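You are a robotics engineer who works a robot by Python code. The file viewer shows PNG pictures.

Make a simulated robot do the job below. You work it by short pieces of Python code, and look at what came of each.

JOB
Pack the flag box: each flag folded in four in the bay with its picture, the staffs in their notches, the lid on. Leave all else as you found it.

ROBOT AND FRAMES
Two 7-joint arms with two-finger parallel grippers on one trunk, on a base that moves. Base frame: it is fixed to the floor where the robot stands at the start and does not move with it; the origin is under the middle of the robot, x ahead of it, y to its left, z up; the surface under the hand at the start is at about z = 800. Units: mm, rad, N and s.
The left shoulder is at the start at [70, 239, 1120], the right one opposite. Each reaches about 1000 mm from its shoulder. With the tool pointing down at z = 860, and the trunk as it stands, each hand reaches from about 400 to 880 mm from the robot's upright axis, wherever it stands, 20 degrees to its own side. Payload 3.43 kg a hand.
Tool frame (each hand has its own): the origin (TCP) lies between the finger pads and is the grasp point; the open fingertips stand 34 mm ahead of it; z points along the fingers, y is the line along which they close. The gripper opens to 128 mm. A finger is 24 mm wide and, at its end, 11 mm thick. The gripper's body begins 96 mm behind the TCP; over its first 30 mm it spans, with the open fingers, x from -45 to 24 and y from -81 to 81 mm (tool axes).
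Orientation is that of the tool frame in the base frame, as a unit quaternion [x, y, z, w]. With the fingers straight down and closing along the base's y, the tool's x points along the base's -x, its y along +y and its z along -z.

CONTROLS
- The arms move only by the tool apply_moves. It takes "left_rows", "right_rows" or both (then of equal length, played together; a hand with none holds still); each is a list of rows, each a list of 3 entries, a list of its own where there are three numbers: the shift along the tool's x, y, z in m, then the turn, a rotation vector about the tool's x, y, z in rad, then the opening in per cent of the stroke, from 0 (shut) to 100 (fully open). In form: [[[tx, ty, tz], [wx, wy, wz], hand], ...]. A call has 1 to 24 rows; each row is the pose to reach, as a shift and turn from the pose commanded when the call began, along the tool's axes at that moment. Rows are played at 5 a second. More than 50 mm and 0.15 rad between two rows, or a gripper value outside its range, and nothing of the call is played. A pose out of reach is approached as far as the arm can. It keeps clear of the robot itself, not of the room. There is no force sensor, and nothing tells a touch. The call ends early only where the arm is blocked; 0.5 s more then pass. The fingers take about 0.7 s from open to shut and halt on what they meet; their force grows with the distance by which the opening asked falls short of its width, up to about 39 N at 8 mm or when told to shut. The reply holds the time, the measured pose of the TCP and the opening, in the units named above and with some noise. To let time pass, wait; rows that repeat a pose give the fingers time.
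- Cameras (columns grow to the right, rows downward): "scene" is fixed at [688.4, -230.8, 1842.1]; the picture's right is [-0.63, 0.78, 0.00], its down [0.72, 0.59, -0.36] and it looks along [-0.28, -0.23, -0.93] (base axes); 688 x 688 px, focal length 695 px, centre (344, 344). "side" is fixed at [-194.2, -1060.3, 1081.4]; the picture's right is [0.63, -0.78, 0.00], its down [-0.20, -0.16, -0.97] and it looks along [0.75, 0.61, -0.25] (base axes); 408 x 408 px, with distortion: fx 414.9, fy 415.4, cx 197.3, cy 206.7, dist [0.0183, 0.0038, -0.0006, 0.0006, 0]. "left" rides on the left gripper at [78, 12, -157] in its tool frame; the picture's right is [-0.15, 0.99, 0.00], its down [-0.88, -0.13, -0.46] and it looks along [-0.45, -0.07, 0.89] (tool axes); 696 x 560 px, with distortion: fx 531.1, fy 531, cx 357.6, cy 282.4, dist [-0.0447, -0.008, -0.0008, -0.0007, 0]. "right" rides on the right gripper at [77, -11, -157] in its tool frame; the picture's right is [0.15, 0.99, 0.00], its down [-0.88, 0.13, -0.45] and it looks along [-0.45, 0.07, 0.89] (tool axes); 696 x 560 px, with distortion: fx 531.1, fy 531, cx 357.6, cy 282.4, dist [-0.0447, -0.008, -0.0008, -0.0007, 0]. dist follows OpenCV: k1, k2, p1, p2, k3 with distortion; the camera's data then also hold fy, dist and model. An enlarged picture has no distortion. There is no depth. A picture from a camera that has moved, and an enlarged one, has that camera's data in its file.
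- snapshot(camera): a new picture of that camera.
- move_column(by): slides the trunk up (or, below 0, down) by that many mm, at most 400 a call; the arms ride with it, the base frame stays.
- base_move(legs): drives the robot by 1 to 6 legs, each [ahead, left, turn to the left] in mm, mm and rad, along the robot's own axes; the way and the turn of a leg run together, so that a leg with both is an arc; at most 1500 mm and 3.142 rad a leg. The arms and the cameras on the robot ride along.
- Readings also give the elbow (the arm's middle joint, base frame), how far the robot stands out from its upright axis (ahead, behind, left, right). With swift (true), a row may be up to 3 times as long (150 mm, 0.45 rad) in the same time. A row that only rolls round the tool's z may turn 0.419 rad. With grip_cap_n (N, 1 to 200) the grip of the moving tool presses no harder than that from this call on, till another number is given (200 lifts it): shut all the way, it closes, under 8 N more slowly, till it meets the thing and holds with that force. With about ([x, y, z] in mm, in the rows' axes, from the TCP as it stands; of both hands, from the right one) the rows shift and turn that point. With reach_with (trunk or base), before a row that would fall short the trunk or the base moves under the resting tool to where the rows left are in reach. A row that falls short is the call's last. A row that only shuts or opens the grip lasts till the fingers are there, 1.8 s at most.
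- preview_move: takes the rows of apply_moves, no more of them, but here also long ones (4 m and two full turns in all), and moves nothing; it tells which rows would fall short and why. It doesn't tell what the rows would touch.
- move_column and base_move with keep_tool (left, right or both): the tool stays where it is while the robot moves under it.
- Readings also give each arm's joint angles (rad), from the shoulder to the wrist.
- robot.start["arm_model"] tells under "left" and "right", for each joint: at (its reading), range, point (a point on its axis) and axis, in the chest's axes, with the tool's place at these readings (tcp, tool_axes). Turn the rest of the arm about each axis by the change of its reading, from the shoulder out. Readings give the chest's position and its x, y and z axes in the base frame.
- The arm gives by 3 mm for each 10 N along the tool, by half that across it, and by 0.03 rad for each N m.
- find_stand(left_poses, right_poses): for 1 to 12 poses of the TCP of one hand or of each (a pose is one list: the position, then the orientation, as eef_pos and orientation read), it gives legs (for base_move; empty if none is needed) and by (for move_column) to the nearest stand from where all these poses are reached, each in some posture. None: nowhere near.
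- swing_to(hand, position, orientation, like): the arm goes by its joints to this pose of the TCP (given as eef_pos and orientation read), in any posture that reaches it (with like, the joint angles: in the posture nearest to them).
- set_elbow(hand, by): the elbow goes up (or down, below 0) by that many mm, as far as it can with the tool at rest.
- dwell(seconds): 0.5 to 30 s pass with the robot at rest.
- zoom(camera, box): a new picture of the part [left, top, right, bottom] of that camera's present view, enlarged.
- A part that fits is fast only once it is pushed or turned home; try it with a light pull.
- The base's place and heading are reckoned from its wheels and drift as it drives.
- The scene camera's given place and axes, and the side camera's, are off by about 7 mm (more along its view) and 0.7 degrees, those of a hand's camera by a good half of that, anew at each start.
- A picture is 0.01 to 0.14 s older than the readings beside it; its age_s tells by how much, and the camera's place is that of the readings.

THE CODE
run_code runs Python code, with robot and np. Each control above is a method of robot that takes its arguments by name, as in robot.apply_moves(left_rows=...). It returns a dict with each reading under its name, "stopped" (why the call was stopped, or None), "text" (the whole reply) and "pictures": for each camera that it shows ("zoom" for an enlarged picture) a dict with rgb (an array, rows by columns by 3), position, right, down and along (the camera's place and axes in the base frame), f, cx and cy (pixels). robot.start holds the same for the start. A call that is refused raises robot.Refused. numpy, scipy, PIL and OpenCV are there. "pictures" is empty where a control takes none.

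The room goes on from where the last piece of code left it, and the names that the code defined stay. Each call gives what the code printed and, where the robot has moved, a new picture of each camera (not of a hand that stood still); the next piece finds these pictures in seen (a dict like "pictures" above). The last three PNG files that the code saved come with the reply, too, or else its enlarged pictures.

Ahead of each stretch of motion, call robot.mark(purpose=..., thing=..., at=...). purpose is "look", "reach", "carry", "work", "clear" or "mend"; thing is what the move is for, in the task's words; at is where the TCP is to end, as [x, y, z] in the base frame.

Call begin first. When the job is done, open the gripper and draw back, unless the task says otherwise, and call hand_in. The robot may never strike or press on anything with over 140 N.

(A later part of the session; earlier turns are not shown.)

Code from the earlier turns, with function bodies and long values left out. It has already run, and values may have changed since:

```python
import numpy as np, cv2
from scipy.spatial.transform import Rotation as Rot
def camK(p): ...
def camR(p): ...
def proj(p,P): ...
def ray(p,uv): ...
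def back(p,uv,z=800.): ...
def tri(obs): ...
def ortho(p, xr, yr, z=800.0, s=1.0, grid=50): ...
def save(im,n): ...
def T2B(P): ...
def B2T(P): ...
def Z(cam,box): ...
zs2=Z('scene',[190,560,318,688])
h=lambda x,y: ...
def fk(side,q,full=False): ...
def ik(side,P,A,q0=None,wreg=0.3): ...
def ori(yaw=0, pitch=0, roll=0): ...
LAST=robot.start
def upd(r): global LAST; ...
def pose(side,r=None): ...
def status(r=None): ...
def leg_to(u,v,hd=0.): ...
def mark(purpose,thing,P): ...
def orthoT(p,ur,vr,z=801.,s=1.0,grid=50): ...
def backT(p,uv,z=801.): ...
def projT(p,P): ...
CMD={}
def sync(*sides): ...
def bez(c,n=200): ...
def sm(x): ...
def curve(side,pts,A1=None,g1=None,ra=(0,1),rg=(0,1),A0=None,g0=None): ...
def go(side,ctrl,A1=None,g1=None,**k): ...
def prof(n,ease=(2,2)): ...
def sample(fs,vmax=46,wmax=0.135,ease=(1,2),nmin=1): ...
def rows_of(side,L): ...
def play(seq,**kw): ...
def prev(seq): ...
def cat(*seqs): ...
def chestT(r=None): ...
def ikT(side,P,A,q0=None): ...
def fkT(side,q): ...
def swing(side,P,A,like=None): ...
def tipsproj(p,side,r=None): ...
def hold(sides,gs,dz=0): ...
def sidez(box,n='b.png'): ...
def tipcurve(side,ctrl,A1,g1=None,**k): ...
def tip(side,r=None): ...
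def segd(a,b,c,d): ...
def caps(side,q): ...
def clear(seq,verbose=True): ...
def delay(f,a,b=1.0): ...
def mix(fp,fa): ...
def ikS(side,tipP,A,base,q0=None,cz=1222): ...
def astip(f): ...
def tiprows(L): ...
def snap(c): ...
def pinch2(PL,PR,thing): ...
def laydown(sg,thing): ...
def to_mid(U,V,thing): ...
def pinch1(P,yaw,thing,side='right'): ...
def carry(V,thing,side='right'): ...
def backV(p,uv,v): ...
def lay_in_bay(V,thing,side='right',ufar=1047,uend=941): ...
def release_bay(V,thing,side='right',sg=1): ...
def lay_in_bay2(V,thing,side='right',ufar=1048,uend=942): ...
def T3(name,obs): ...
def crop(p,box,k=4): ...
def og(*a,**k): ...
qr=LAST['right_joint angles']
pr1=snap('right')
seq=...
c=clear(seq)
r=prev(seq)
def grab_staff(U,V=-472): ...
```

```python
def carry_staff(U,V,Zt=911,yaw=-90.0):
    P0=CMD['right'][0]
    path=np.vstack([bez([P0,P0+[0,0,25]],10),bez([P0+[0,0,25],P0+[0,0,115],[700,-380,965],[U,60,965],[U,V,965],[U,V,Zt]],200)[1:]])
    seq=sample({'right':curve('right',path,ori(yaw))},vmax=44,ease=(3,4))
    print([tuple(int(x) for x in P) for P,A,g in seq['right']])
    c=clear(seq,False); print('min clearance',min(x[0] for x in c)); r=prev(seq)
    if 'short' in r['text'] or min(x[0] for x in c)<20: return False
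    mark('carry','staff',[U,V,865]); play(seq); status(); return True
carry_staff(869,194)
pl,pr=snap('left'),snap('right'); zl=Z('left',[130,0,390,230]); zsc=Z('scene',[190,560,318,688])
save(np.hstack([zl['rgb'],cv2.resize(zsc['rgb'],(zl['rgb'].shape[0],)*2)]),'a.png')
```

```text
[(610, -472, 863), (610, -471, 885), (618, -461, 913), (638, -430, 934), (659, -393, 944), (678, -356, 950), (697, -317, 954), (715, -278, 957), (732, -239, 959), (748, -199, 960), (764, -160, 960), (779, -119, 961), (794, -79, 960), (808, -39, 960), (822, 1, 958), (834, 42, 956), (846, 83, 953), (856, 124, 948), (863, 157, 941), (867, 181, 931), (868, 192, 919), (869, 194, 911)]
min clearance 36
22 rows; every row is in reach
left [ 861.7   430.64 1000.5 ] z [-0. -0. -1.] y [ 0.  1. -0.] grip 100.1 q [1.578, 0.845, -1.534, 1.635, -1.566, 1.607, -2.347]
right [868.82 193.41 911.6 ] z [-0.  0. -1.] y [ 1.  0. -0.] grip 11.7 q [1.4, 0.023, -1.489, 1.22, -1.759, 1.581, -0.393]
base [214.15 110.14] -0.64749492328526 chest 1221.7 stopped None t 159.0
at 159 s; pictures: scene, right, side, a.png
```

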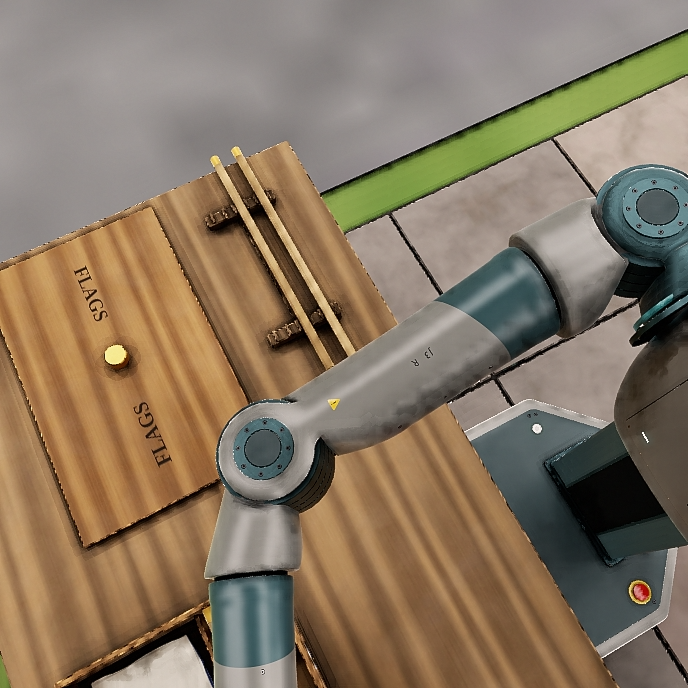

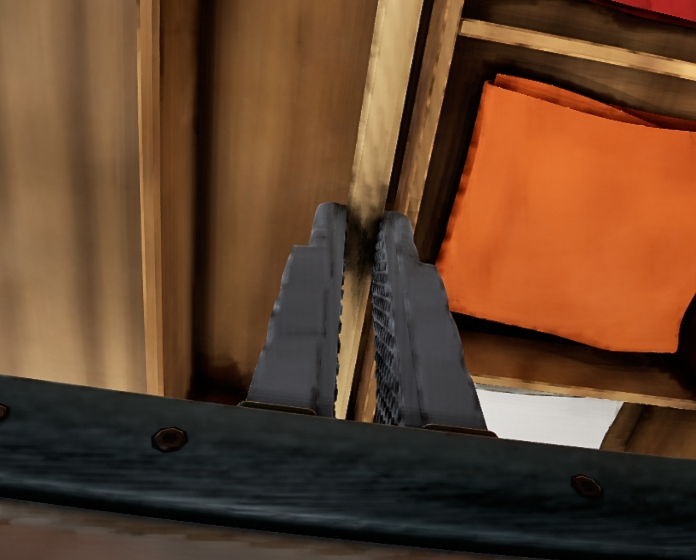

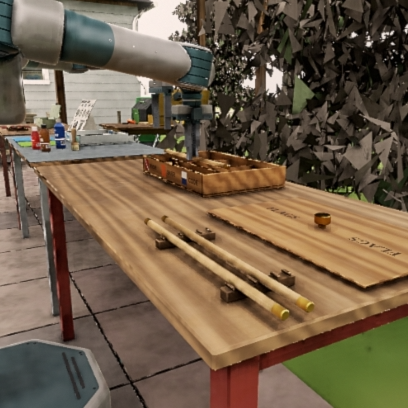

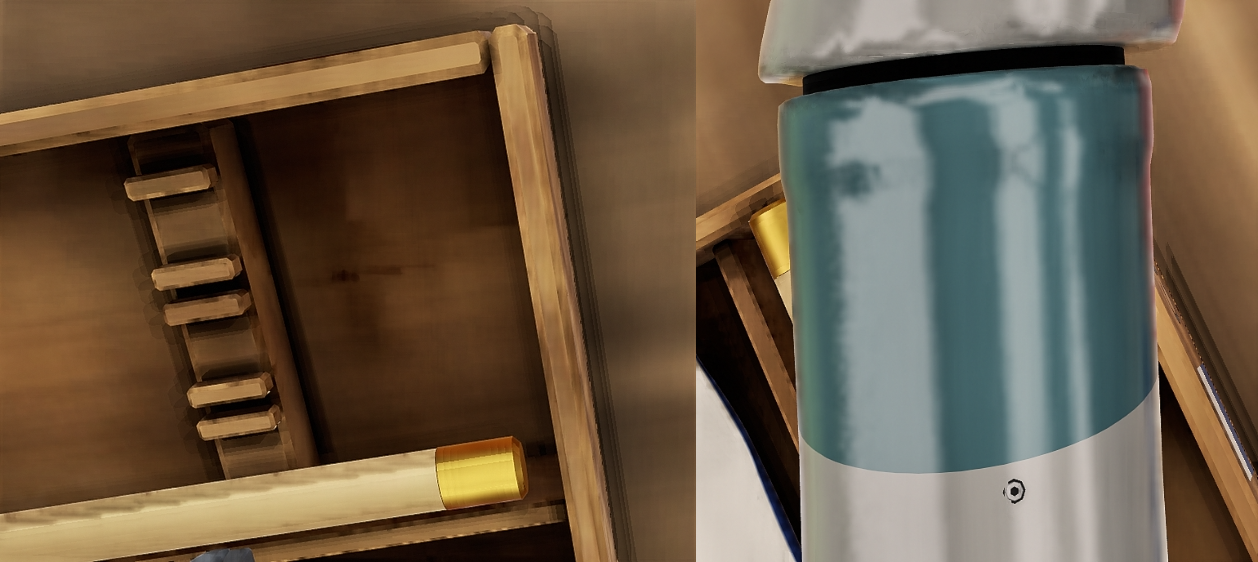

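```python
zl=Z('left',[0,0,390,260])
save(np.vstack([og(zl,(840,900),(200,440),z=z,s=5,grid=10) for z in (885.3,844,869)]),'a.png')
save(np.hstack([og(zsc,(840,910),(-70,0),z=885.3+1.5,s=6,grid=10),og(zs2,(840,910),(-70,0),z=870.5,s=6,grid=10),og(zs2,(840,910),(0,70),z=845.5,s=6,grid=10)]),'b.png')
save(np.hstack([og(pr,(770,900),(60,280),z=z,s=4,grid=10) for z in (885.3,858,869)]),'c.png')
zs=Z('side',[135,130,245,200])
```

```text
at 159 s; pictures: a.png, b.png
```

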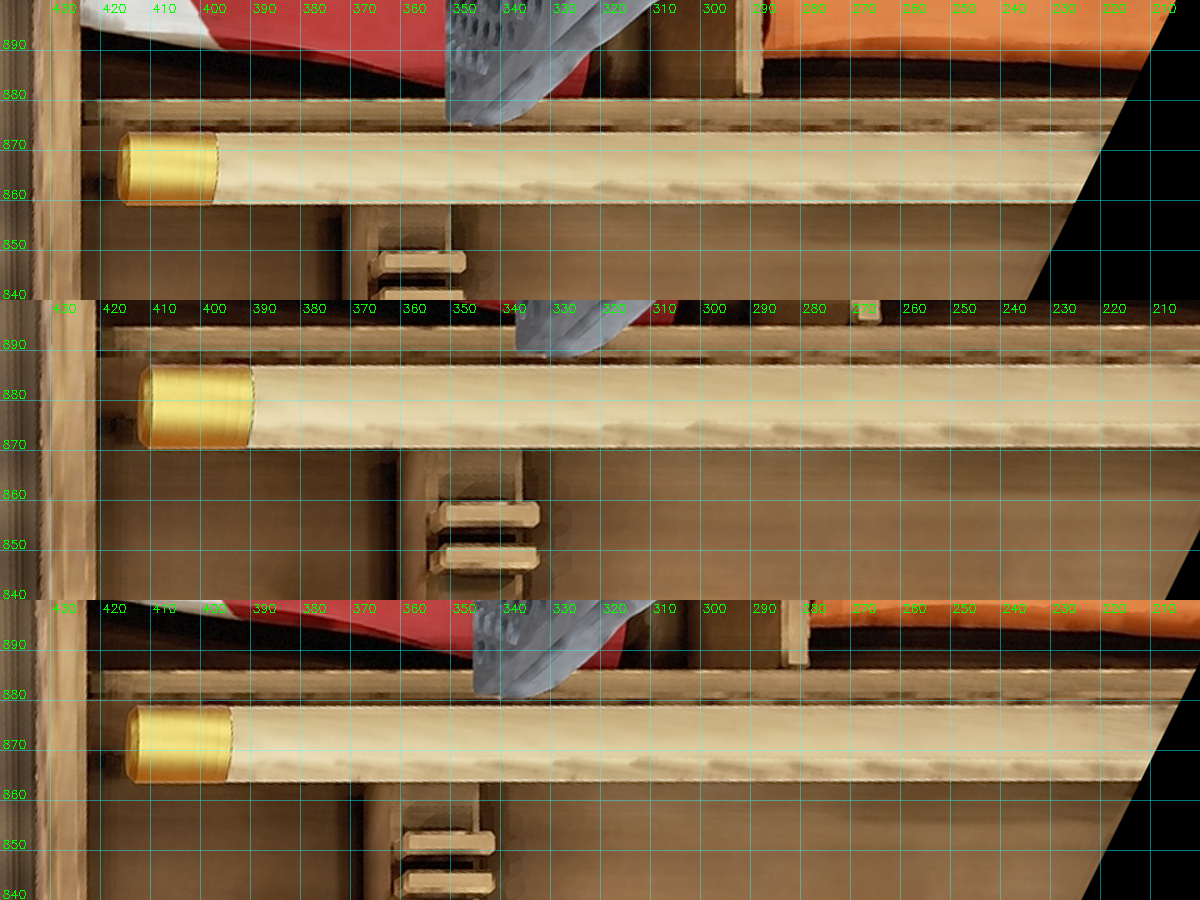

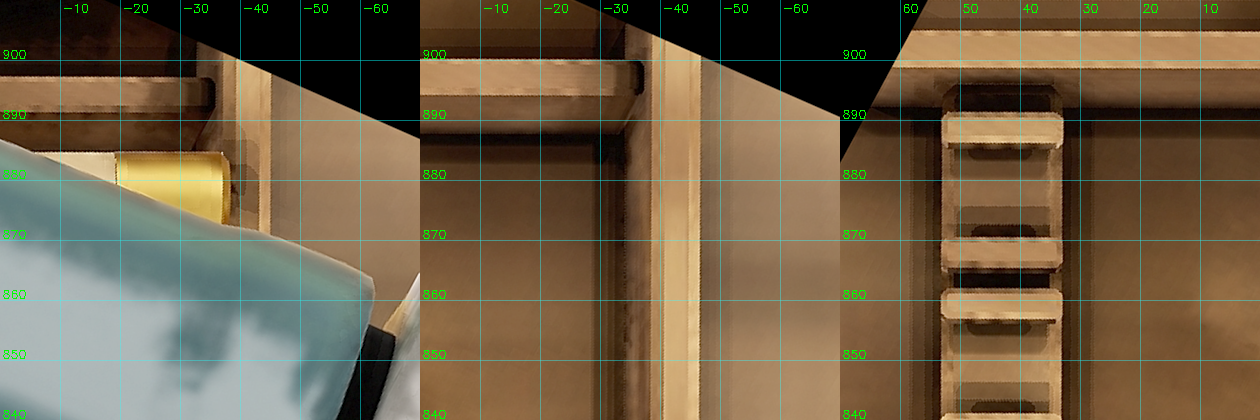

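```python
def seat(dU,dV,Zs=865.5,dyaw=0):
    sync('right'); P0,A0=CMD['right']; P=np.array([P0[0]+dU,P0[1]+dV,Zs])
    A=Rot.from_euler('z',dyaw,degrees=True).as_matrix()@A0
    path=np.vstack([bez([P0,[P[0],P[1],P0[2]-1],[P[0],P[1],P0[2]-7]],20),[P]])
    mark('carry','staff',P)
    play(sample({'right':curve('right',path,A,ra=(0,0.2))},vmax=8,ease=(1,2))); status(); print('cmd',P)
seat(0.7,3.2)
zl=Z('left',[130,0,390,230]); zsc=Z('scene',[150,560,278,688])
save(np.hstack([zl['rgb'],cv2.resize(zsc['rgb'],(zl['rgb'].shape[0],)*2)]),'a.png')
save(np.vstack([og(zl,(840,900),(300,440),z=z,s=6,grid=10) for z in (839,869)]),'b.png')
```

```text
left [ 860.79  431.78 1000.6 ] z [-0. -0. -1.] y [ 0.  1. -0.] grip 100.1 q [1.576, 0.845, -1.536, 1.632, -1.566, 1.606, -2.347]
right [867.78 196.44 871.9 ] z [ 0.  0. -1.] y [1. 0. 0.] grip 11.7 q [1.353, 0.007, -1.52, 1.18, -1.796, 1.527, -0.41]
base [214.15 110.14] -0.64749492328526 chest 1221.2 stopped None t 160.8
cmd [869.52 196.61 865.5 ]
at 161 s; pictures: scene, right, side, a.png, b.png
```

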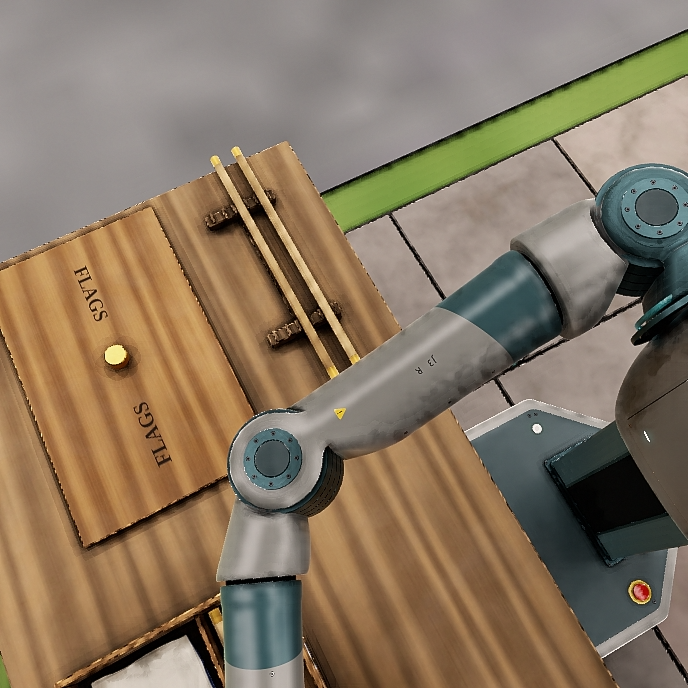

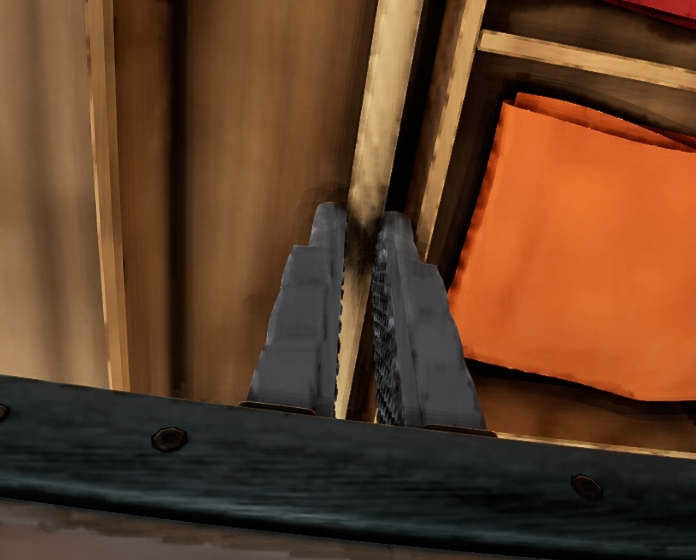

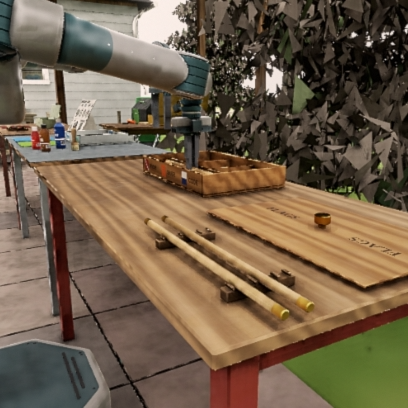

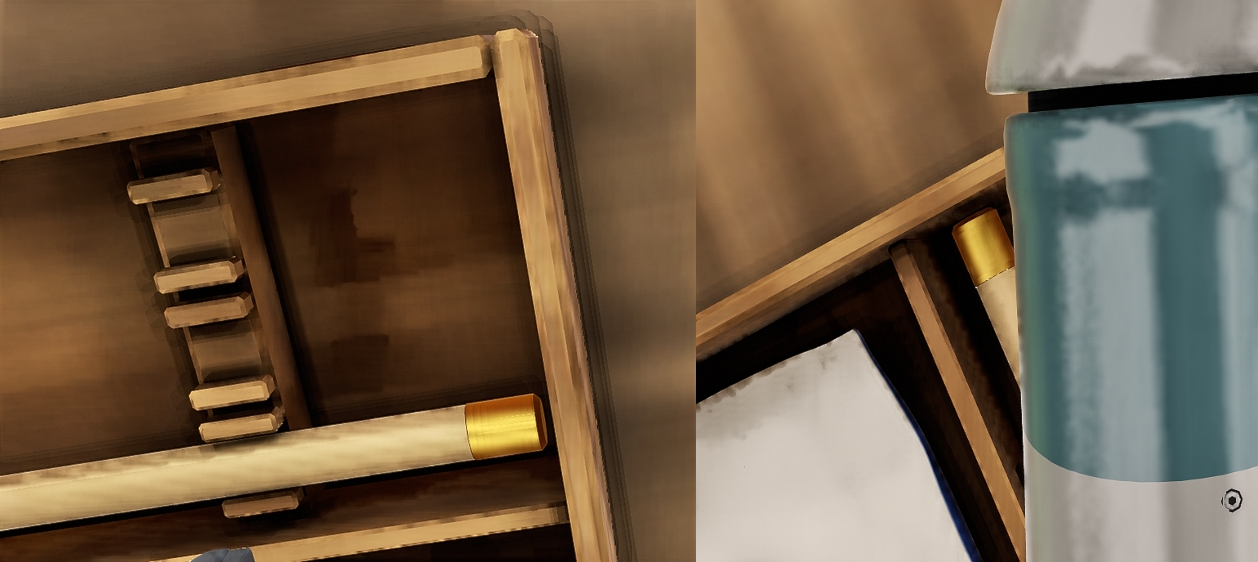

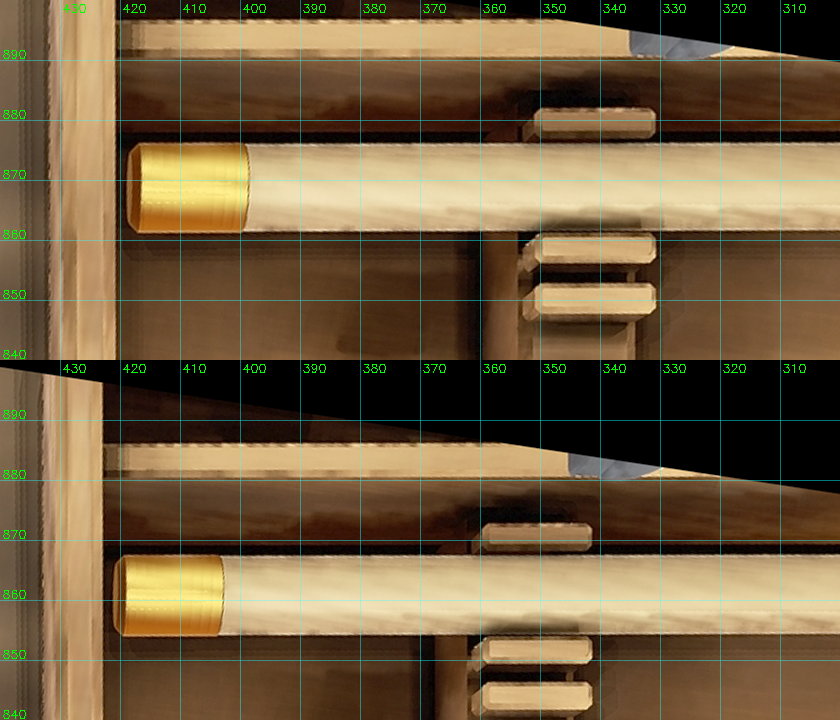

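```python
zs=sidez([158,150,198,180],'a.png')
zl2=Z('left',[180,130,280,230]); save(zl2['rgb'],'b.png')
save(np.hstack([og(snap('right'),(770,900),(90,280),z=z,s=4,grid=10) for z in (858,869)]),'c.png')
```

```text
at 161 s; pictures: a.png, b.png, c.png
```

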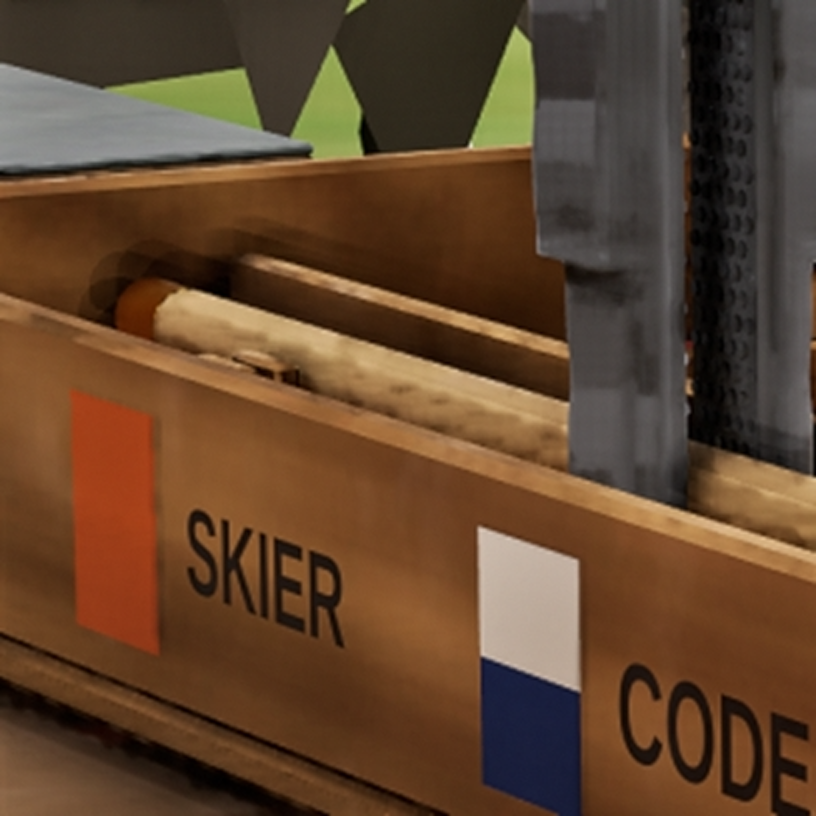

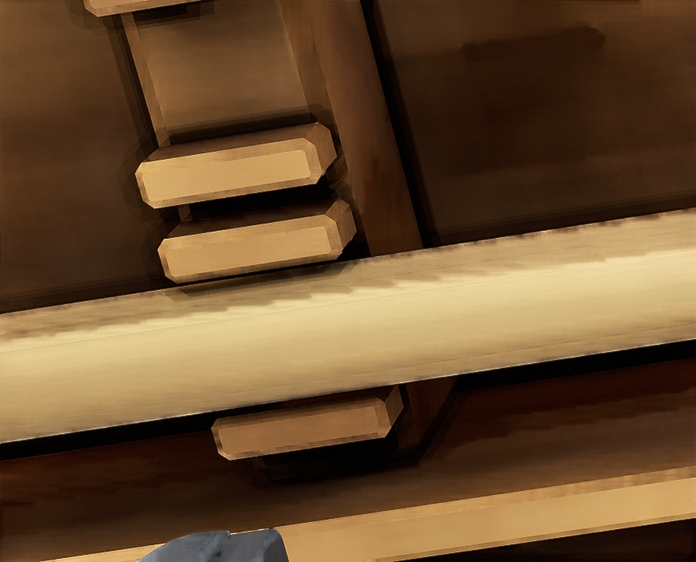

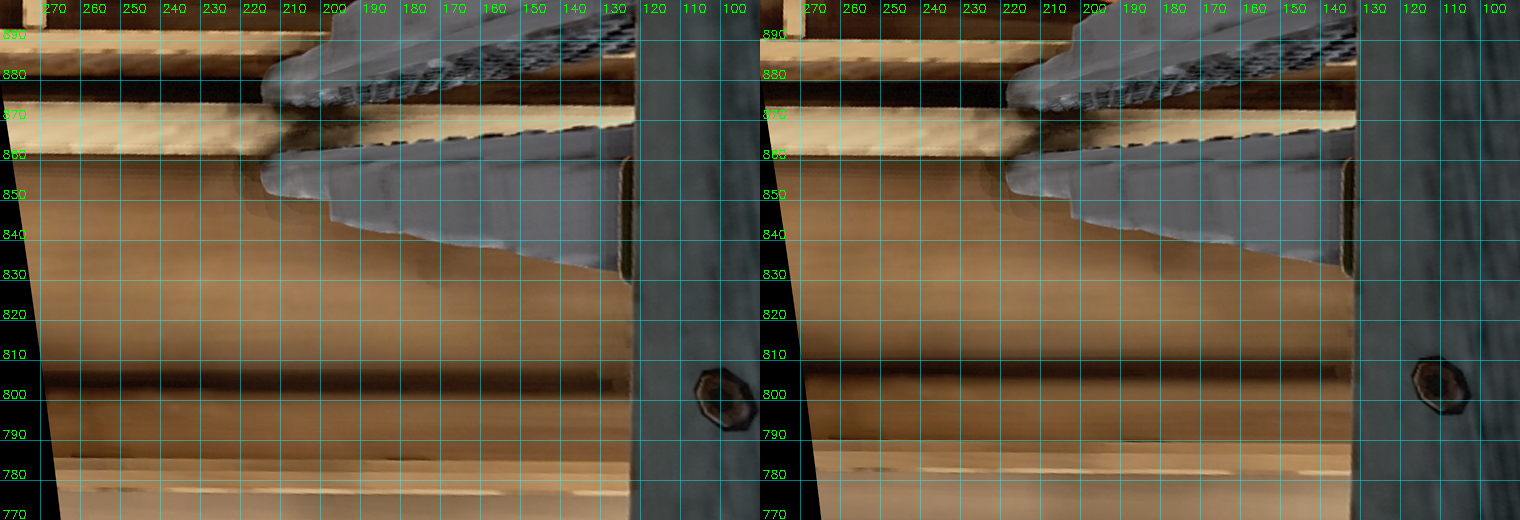

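```python
def let_go(du,nextU=None,nextP=None,g=27,A1=None):
    Pm,Am=pose('right'); Pc,Ac=CMD['right']
    P=np.array([Pm[0]+du,Pc[1],Pm[2]-0.5])
    mark('clear','staff',P+[0,0,60])
    play({'right':[(np.array([Pc[0]+0.5*(P[0]-Pc[0]),Pc[1],Pm[2]-1.5]),Ac,0),(P,Ac,17.5),(P,Ac,17.5)]}); status()
    tgt=np.array([nextU,-472,915.]) if nextP is None else np.array(nextP,float)
    mid=[[P[0],P[1],975],[P[0]-20,60,975],[tgt[0]+60,-380,970],[tgt[0],tgt[1],965]]
    path=np.vstack([bez([P,P+[0,0,42]],10),bez([P+[0,0,42]]+mid+[tgt],200)[1:]])
    seq=sample({'right':curve('right',path,ori(-90.3) if A1 is None else A1,g,ra=(0.15,1),rg=(0.15,0.5))},vmax=46,ease=(4,2))
    r=prev(seq)
    if 'short' in r['text']: return
    mark('reach','staff' if nextP is None else 'lid',[tgt[0],tgt[1],853]); play(seq); status()
let_go(-1.0,531.7)
pl,pr=snap('left'),snap('right'); zl=Z('left',[130,0,390,230]); zsc=Z('scene',[175,560,303,688])
save(np.hstack([zl['rgb'],cv2.resize(zsc['rgb'],(zl['rgb'].shape[0],)*2)]),'a.png')
save(og(pr,(500,600),(-640,-390),z=826,s=4,grid=10),'b.png')
```

```text
left [ 860.94  431.41 1000.7 ] z [-0. -0. -1.] y [ 0.  1. -0.] grip 100.1 q [1.578, 0.846, -1.534, 1.635, -1.566, 1.607, -2.346]
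right [865.61 196.19 870.4 ] z [ 0. -0. -1.] y [1. 0. 0.] grip 18.0 q [1.351, 0.014, -1.524, 1.201, -1.798, 1.529, -0.396]
base [214.25 110.18] -0.64749492328526 chest 1222.3 stopped None t 161.9
21 rows; every row is in reach
left [ 861.54  428.41 1000.6 ] z [ 0. -0. -1.] y [ 0.  1. -0.] grip 100.1 q [1.578, 0.843, -1.534, 1.625, -1.564, 1.607, -2.353]
right [ 531.72 -472.05  914.5 ] z [ 0.  0. -1.] y [ 1. -0.  0.] grip 26.8 q [1.239, 1.808, -1.52, 2.147, -1.66, 1.3, -1.223]
base [214.15 110.14] -0.64749492328526 chest 1221.9 stopped None t 167.2
at 167 s; pictures: scene, right, side, a.png, b.png
```

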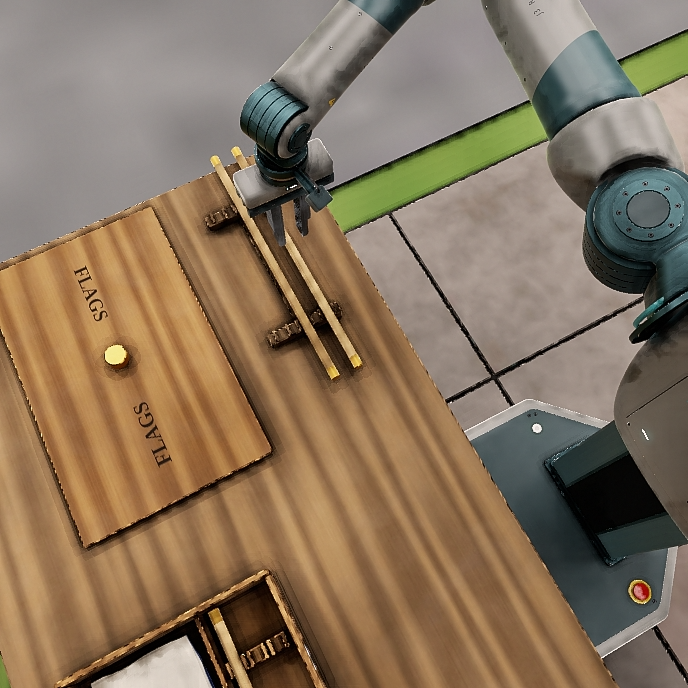

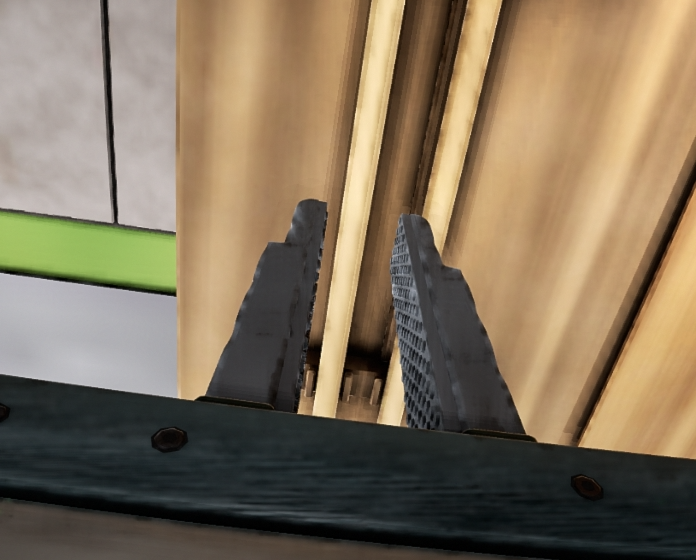

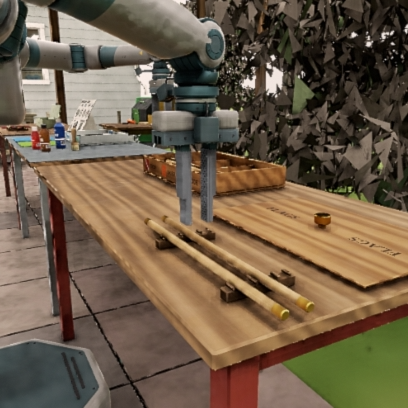

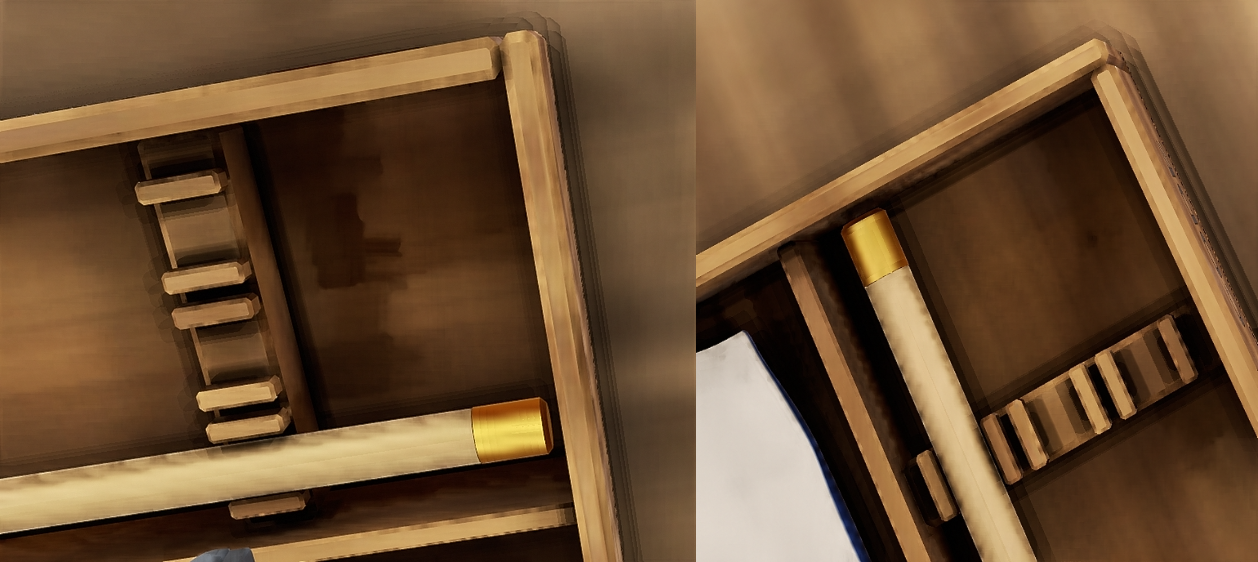

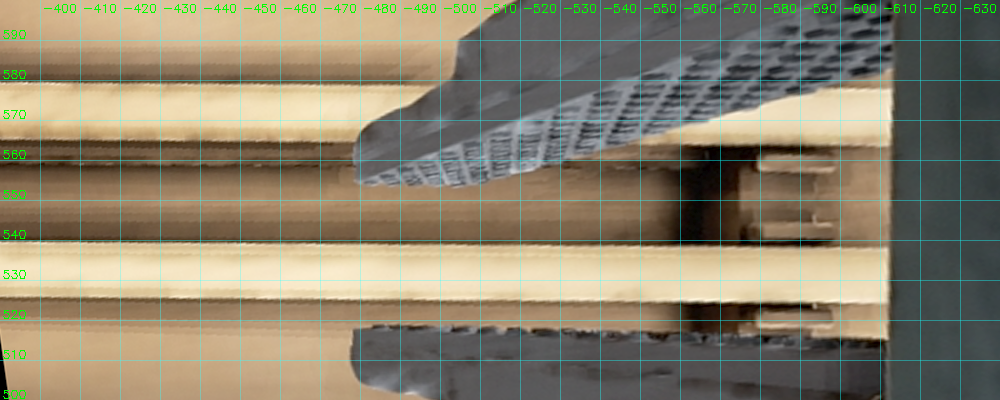

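```python
grab_staff(532.0,-472)
def check_hover(U):
    zl=Z('left',[0,0,390,260]); zsc=Z('scene',[175,560,303,688]); zt=pose('right')[0][2]-26.3
    save(np.vstack([og(zl,(U-30,U+30),(240,440),z=z,s=5,grid=10) for z in (zt,847,869)]),'a.png')
    save(np.hstack([og(zsc,(U-25,U+45),(-70,0),z=zt+1.5,s=6,grid=10),og(zsc,(U-25,U+45),(-70,0),z=870.5,s=6,grid=10),og(zs2,(U-25,U+45),(0,70),z=848.5,s=6,grid=10)]),'b.png')
    save(np.hstack([og(snap('right'),(U-50,U+50),(110,280),z=z,s=4,grid=10) for z in (zt,869)]),'c.png')
if 9<LAST['right_grip_width']<15 and carry_staff(811,196): check_hover(811)
```

```text
left [ 861.54  428.41 1000.6 ] z [ 0. -0. -1.] y [ 0.  1. -0.] grip 100.1 q [1.578, 0.843, -1.534, 1.625, -1.564, 1.607, -2.353]
right [ 530.9  -471.63  852.4 ] z [-0. -0. -1.] y [ 1. -0. -0.] grip 26.8 q [1.152, 1.751, -1.623, 2.101, -1.756, 1.134, -1.187]
base [214.15 110.14] -0.64749492328526 chest 1221.9 stopped None t 168.6
left [ 861.5  428.5 1000.6] z [ 0. -0. -1.] y [ 0.  1. -0.] grip 100.1 q [1.578, 0.843, -1.534, 1.625, -1.564, 1.607, -2.353]
right [ 530.88 -471.86  852.2 ] z [-0. -0. -1.] y [ 1. -0. -0.] grip 11.5 q [1.152, 1.751, -1.623, 2.1, -1.754, 1.134, -1.187]
base [214.15 110.14] -0.64749492328526 chest 1221.9 stopped None t 169.2
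[ 530.85 -471.91  818.2 ]
[(532, -472, 863), (532, -471, 885), (545, -461, 913), (572, -433, 933), (598, -400, 943), (622, -364, 949), (644, -326, 954), (664, -288, 956), (683, -248, 958), (701, -208, 960), (717, -168, 960), (732, -127, 961), (747, -86, 960), (760, -44, 960), (772, -2, 958), (783, 39, 956), (793, 82, 953), (801, 124, 948), (807, 158, 941), (810, 182, 932), (810, 194, 919), (811, 196, 911)]
min clearance 51
22 rows; every row is in reach
left [ 860.59  431.48 1000.6 ] z [-0. -0. -1.] y [ 0.  1. -0.] grip 100.1 q [1.58, 0.845, -1.534, 1.634, -1.564, 1.609, -2.347]
right [808.1  196.29 909.3 ] z [ 0. -0. -1.] y [1. 0. 0.] grip 11.7 q [1.382, 0.072, -1.499, 1.464, -1.772, 1.609, -0.204]
base [214.15 110.14] -0.64749492328526 chest 1220.8 stopped None t 175.0
at 175 s; pictures: scene, right, side, a.png, b.png, c.png
```

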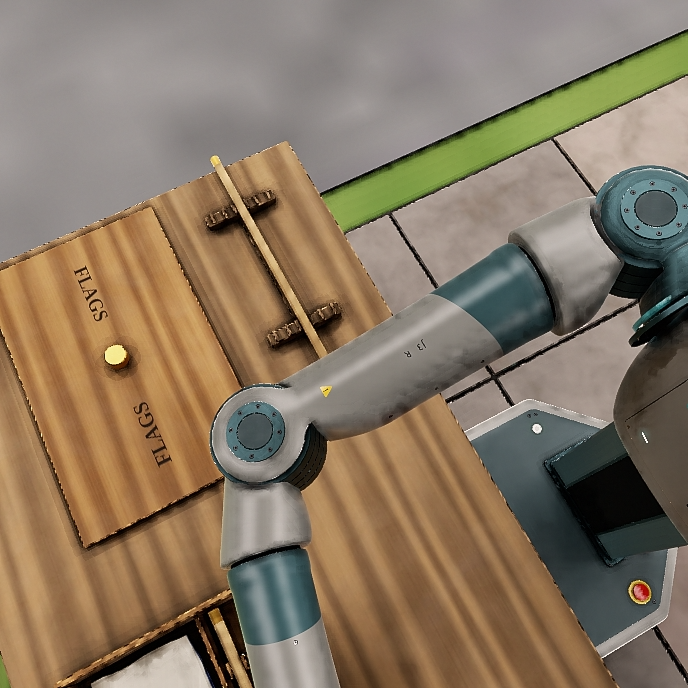

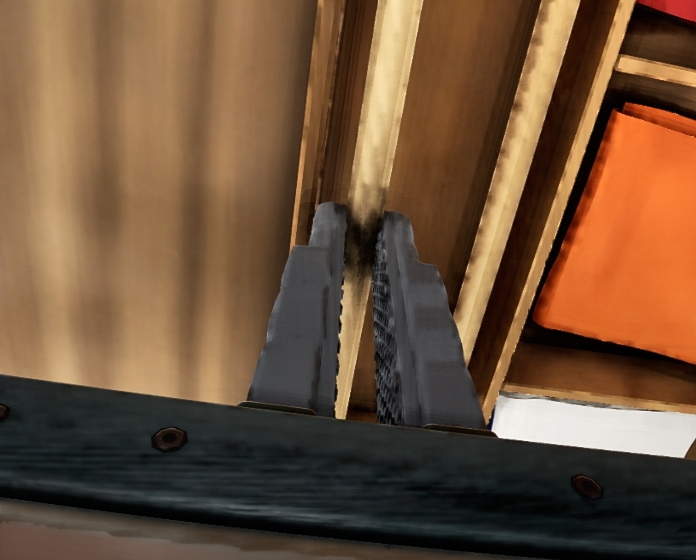

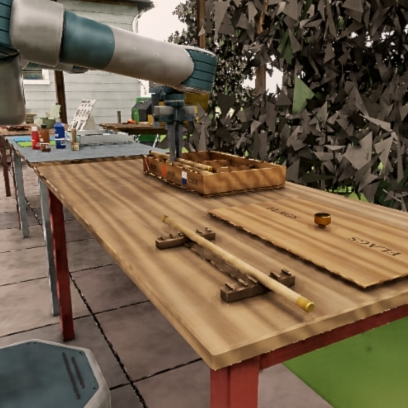

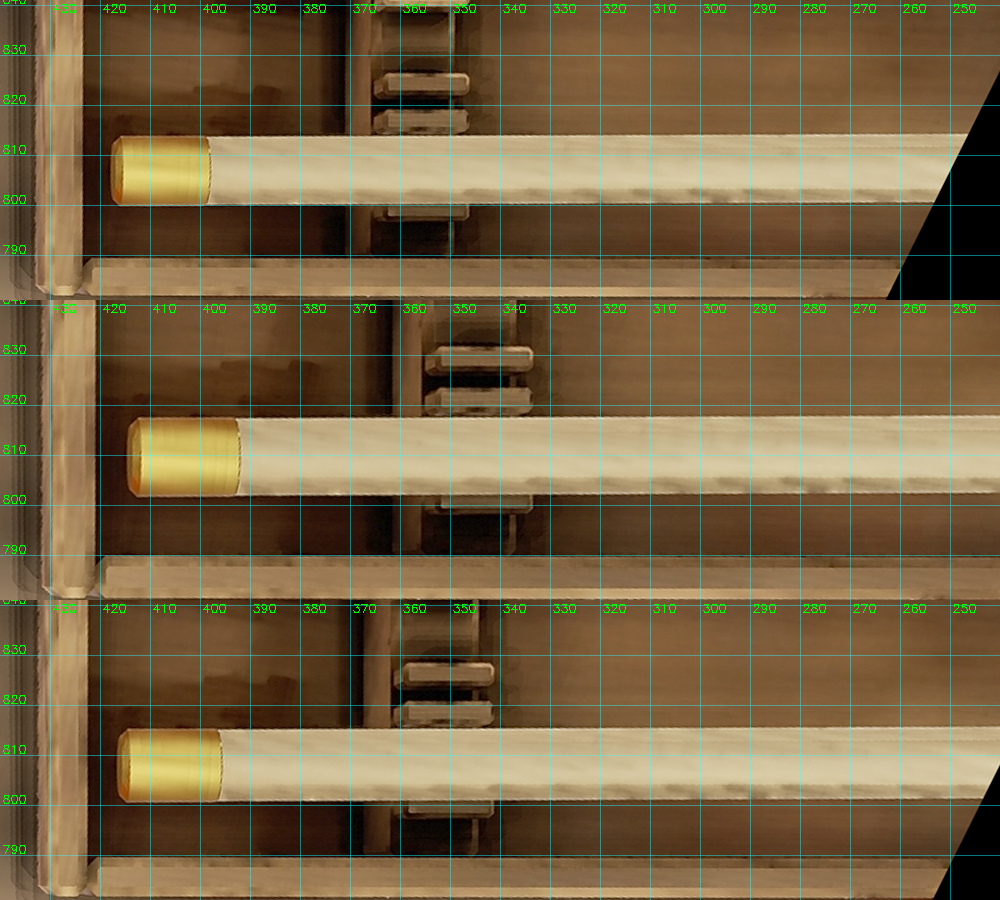

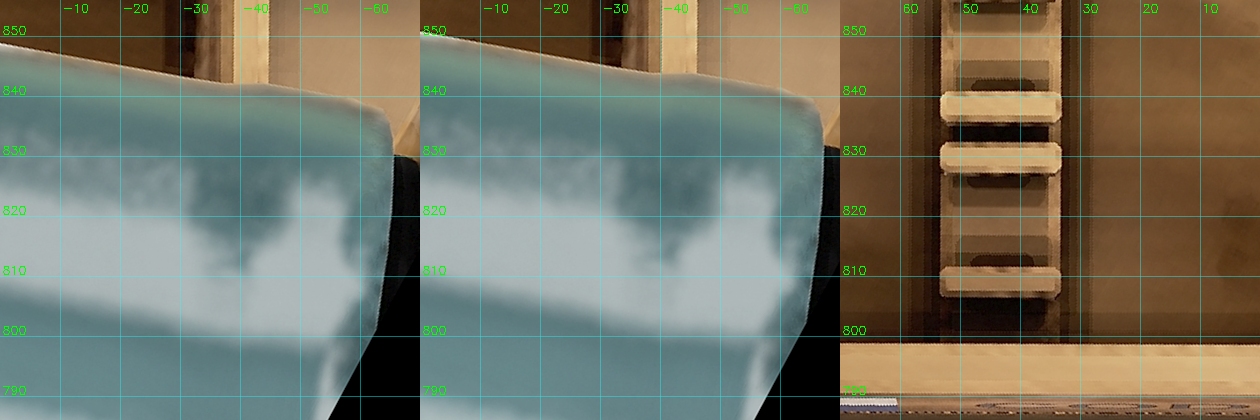

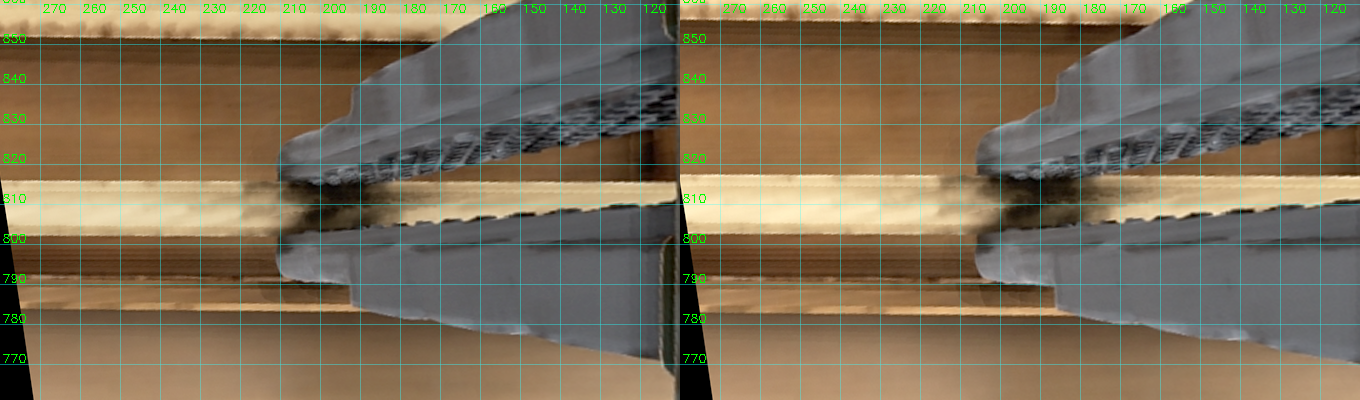

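```python
seat(3.3,1.0,Zs=869,dyaw=-0.25)
zl=Z('left',[130,0,390,230]); save(zl['rgb'],'a.png')
save(np.vstack([og(zl,(780,840),(300,440),z=z,s=6,grid=10) for z in (846,)]),'b.png')
```

```text
left [ 860.37  431.49 1000.9 ] z [-0. -0. -1.] y [ 0.  1. -0.] grip 100.1 q [1.58, 0.845, -1.534, 1.634, -1.564, 1.609, -2.347]
right [812.92 198.5  872.5 ] z [-0. -0. -1.] y [ 1. -0. -0.] grip 11.8 q [1.337, 0.059, -1.529, 1.412, -1.808, 1.56, -0.23]
base [214.15 110.14] -0.64749492328526 chest 1220.9 stopped None t 176.6
cmd [811.4  197.29 869.  ]
at 177 s; pictures: scene, right, side, a.png, b.png
```

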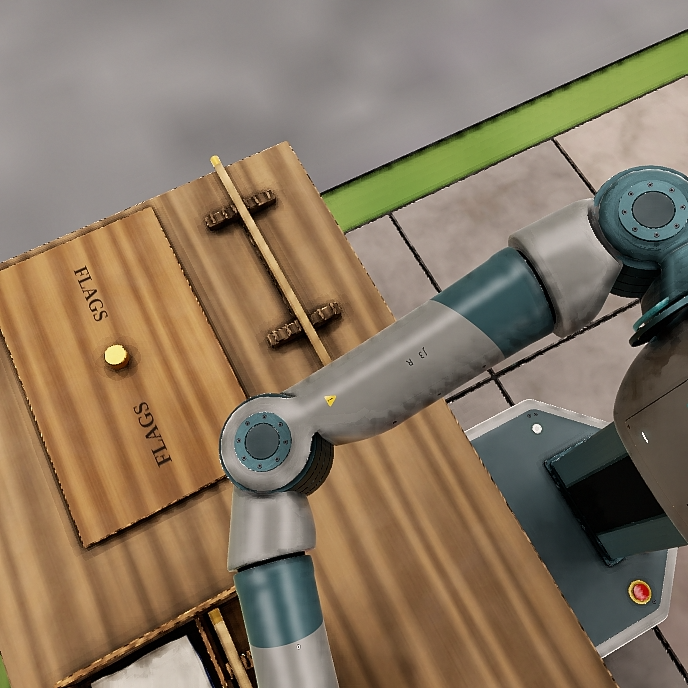

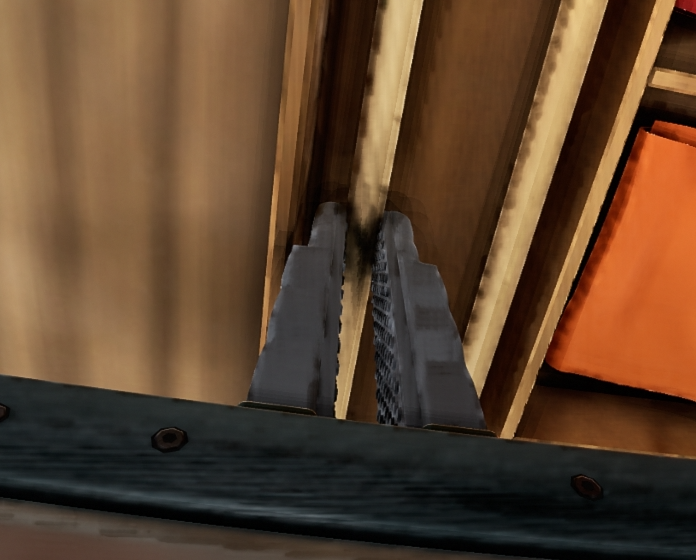

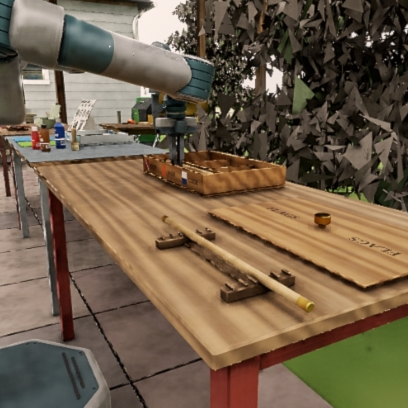

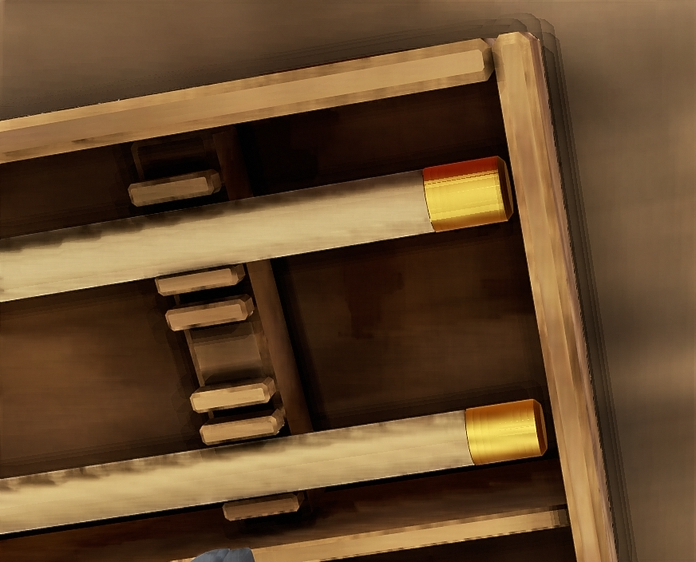

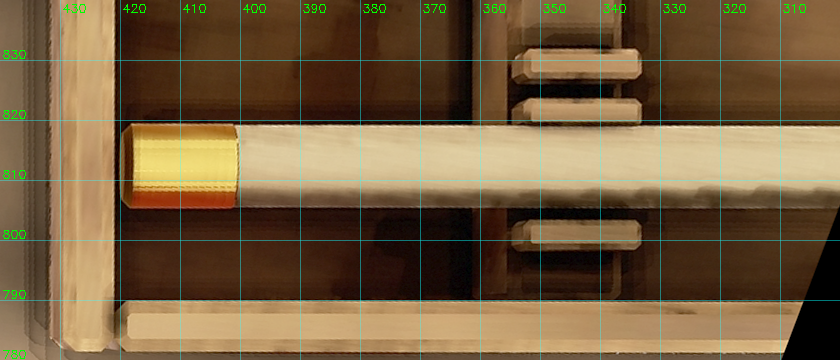

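```python
let_go(-1.2,571.8)
pl,pr=snap('left'),snap('right'); zl=Z('left',[130,0,390,230]); zsc=Z('scene',[175,560,303,688])
save(np.hstack([zl['rgb'],cv2.resize(zsc['rgb'],(zl['rgb'].shape[0],)*2)]),'a.png')
save(og(pr,(530,610),(-640,-390),z=826,s=4,grid=10),'b.png')
```

```text
left [ 860.4  431.4 1000.8] z [-0. -0. -1.] y [ 0.  1. -0.] grip 100.1 q [1.58, 0.845, -1.534, 1.634, -1.564, 1.609, -2.347]
right [813.07 196.29 873.9 ] z [-0. -0. -1.] y [ 1. -0. -0.] grip 17.7 q [1.339, 0.061, -1.527, 1.414, -1.805, 1.564, -0.232]
base [214.25 110.18] -0.64749492328526 chest 1220.8 stopped None t 177.4
21 rows; every row is in reach
left [861.74 428.71 999.9 ] z [ 0. -0. -1.] y [ 0.  1. -0.] grip 100.1 q [1.581, 0.843, -1.534, 1.627, -1.562, 1.611, -2.353]
right [ 572.64 -472.31  915.7 ] z [-0.01 -0.   -1.  ] y [ 1.   -0.   -0.01] grip 26.6 q [1.223, 1.709, -1.457, 2.063, -1.641, 1.347, -1.215]
base [214.15 110.14] -0.64749492328526 chest 1218.7 stopped None t 183.0
at 183 s; pictures: scene, right, side, a.png, b.png
```

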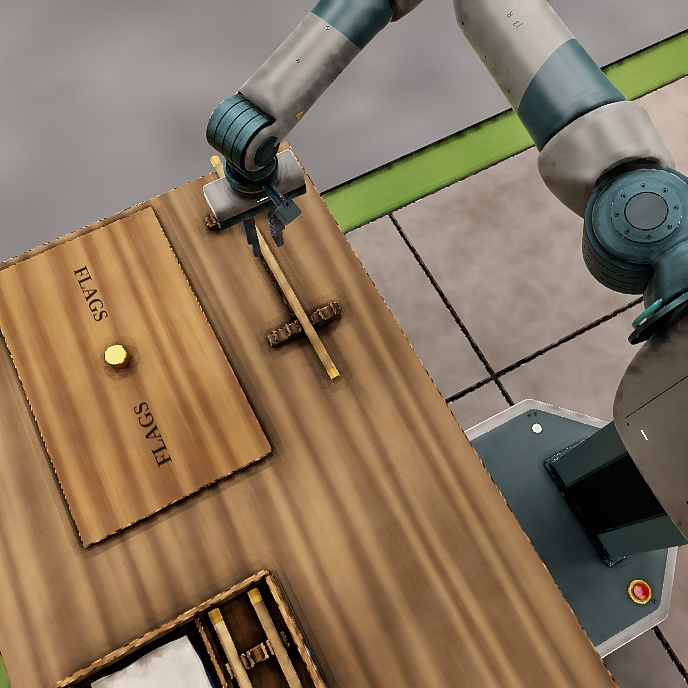

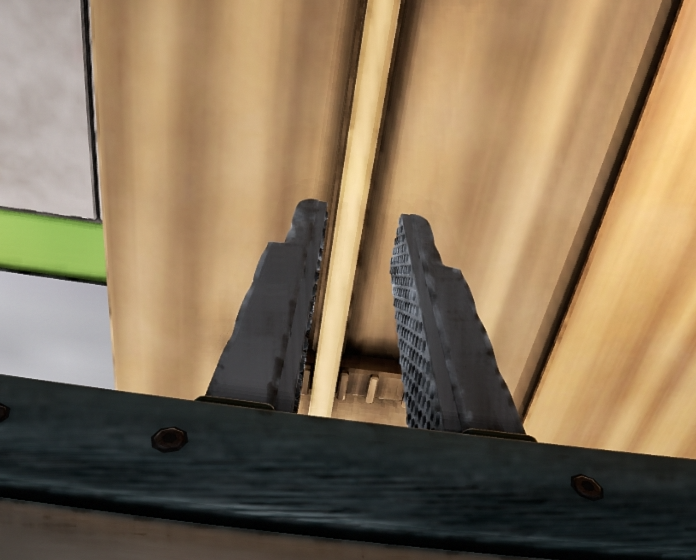

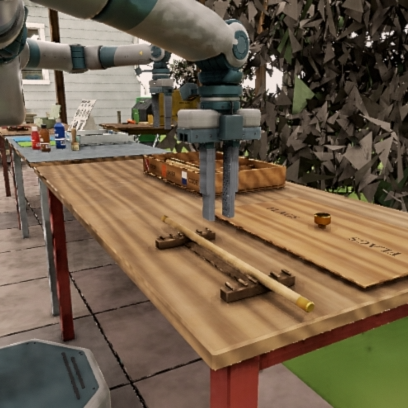

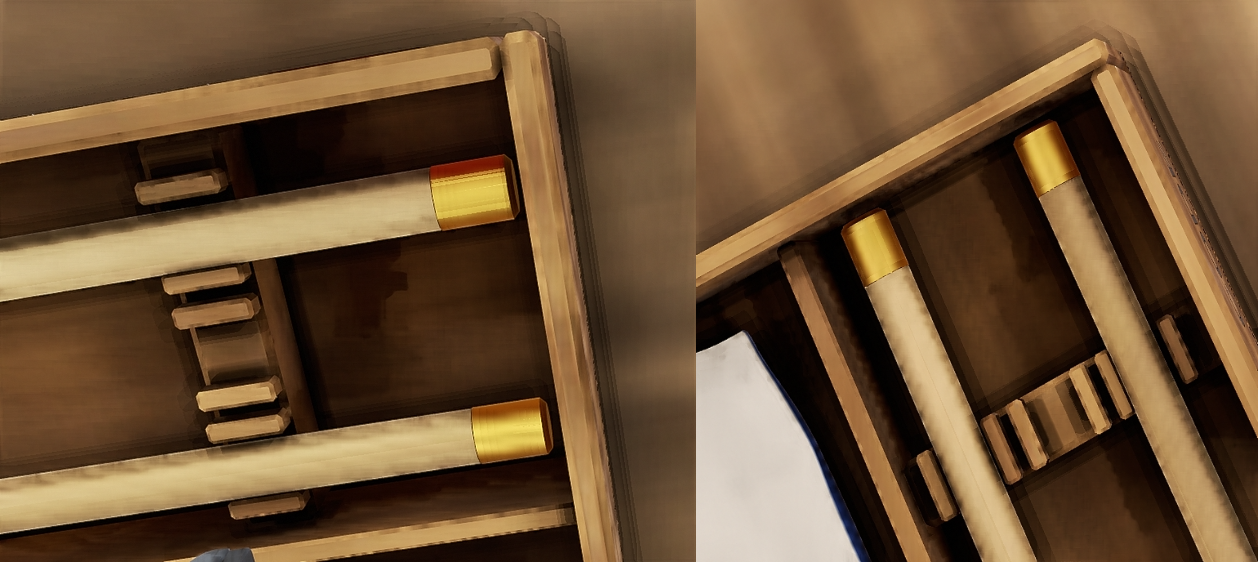

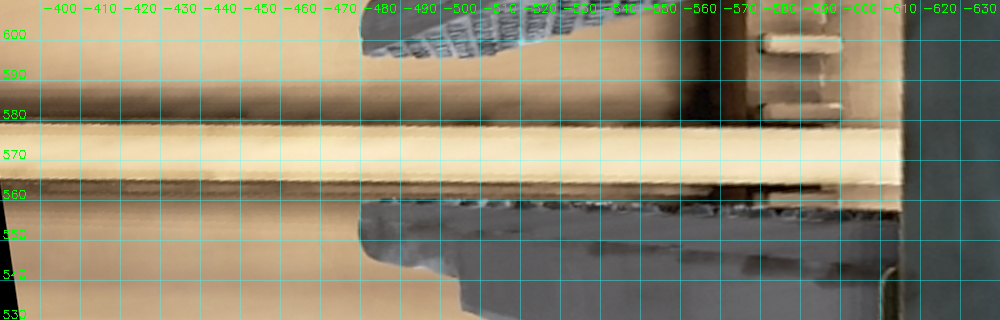

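```python
zs=sidez([150,225,260,310],'a.png')
```

```text
at 183 s; pictures: a.png
```

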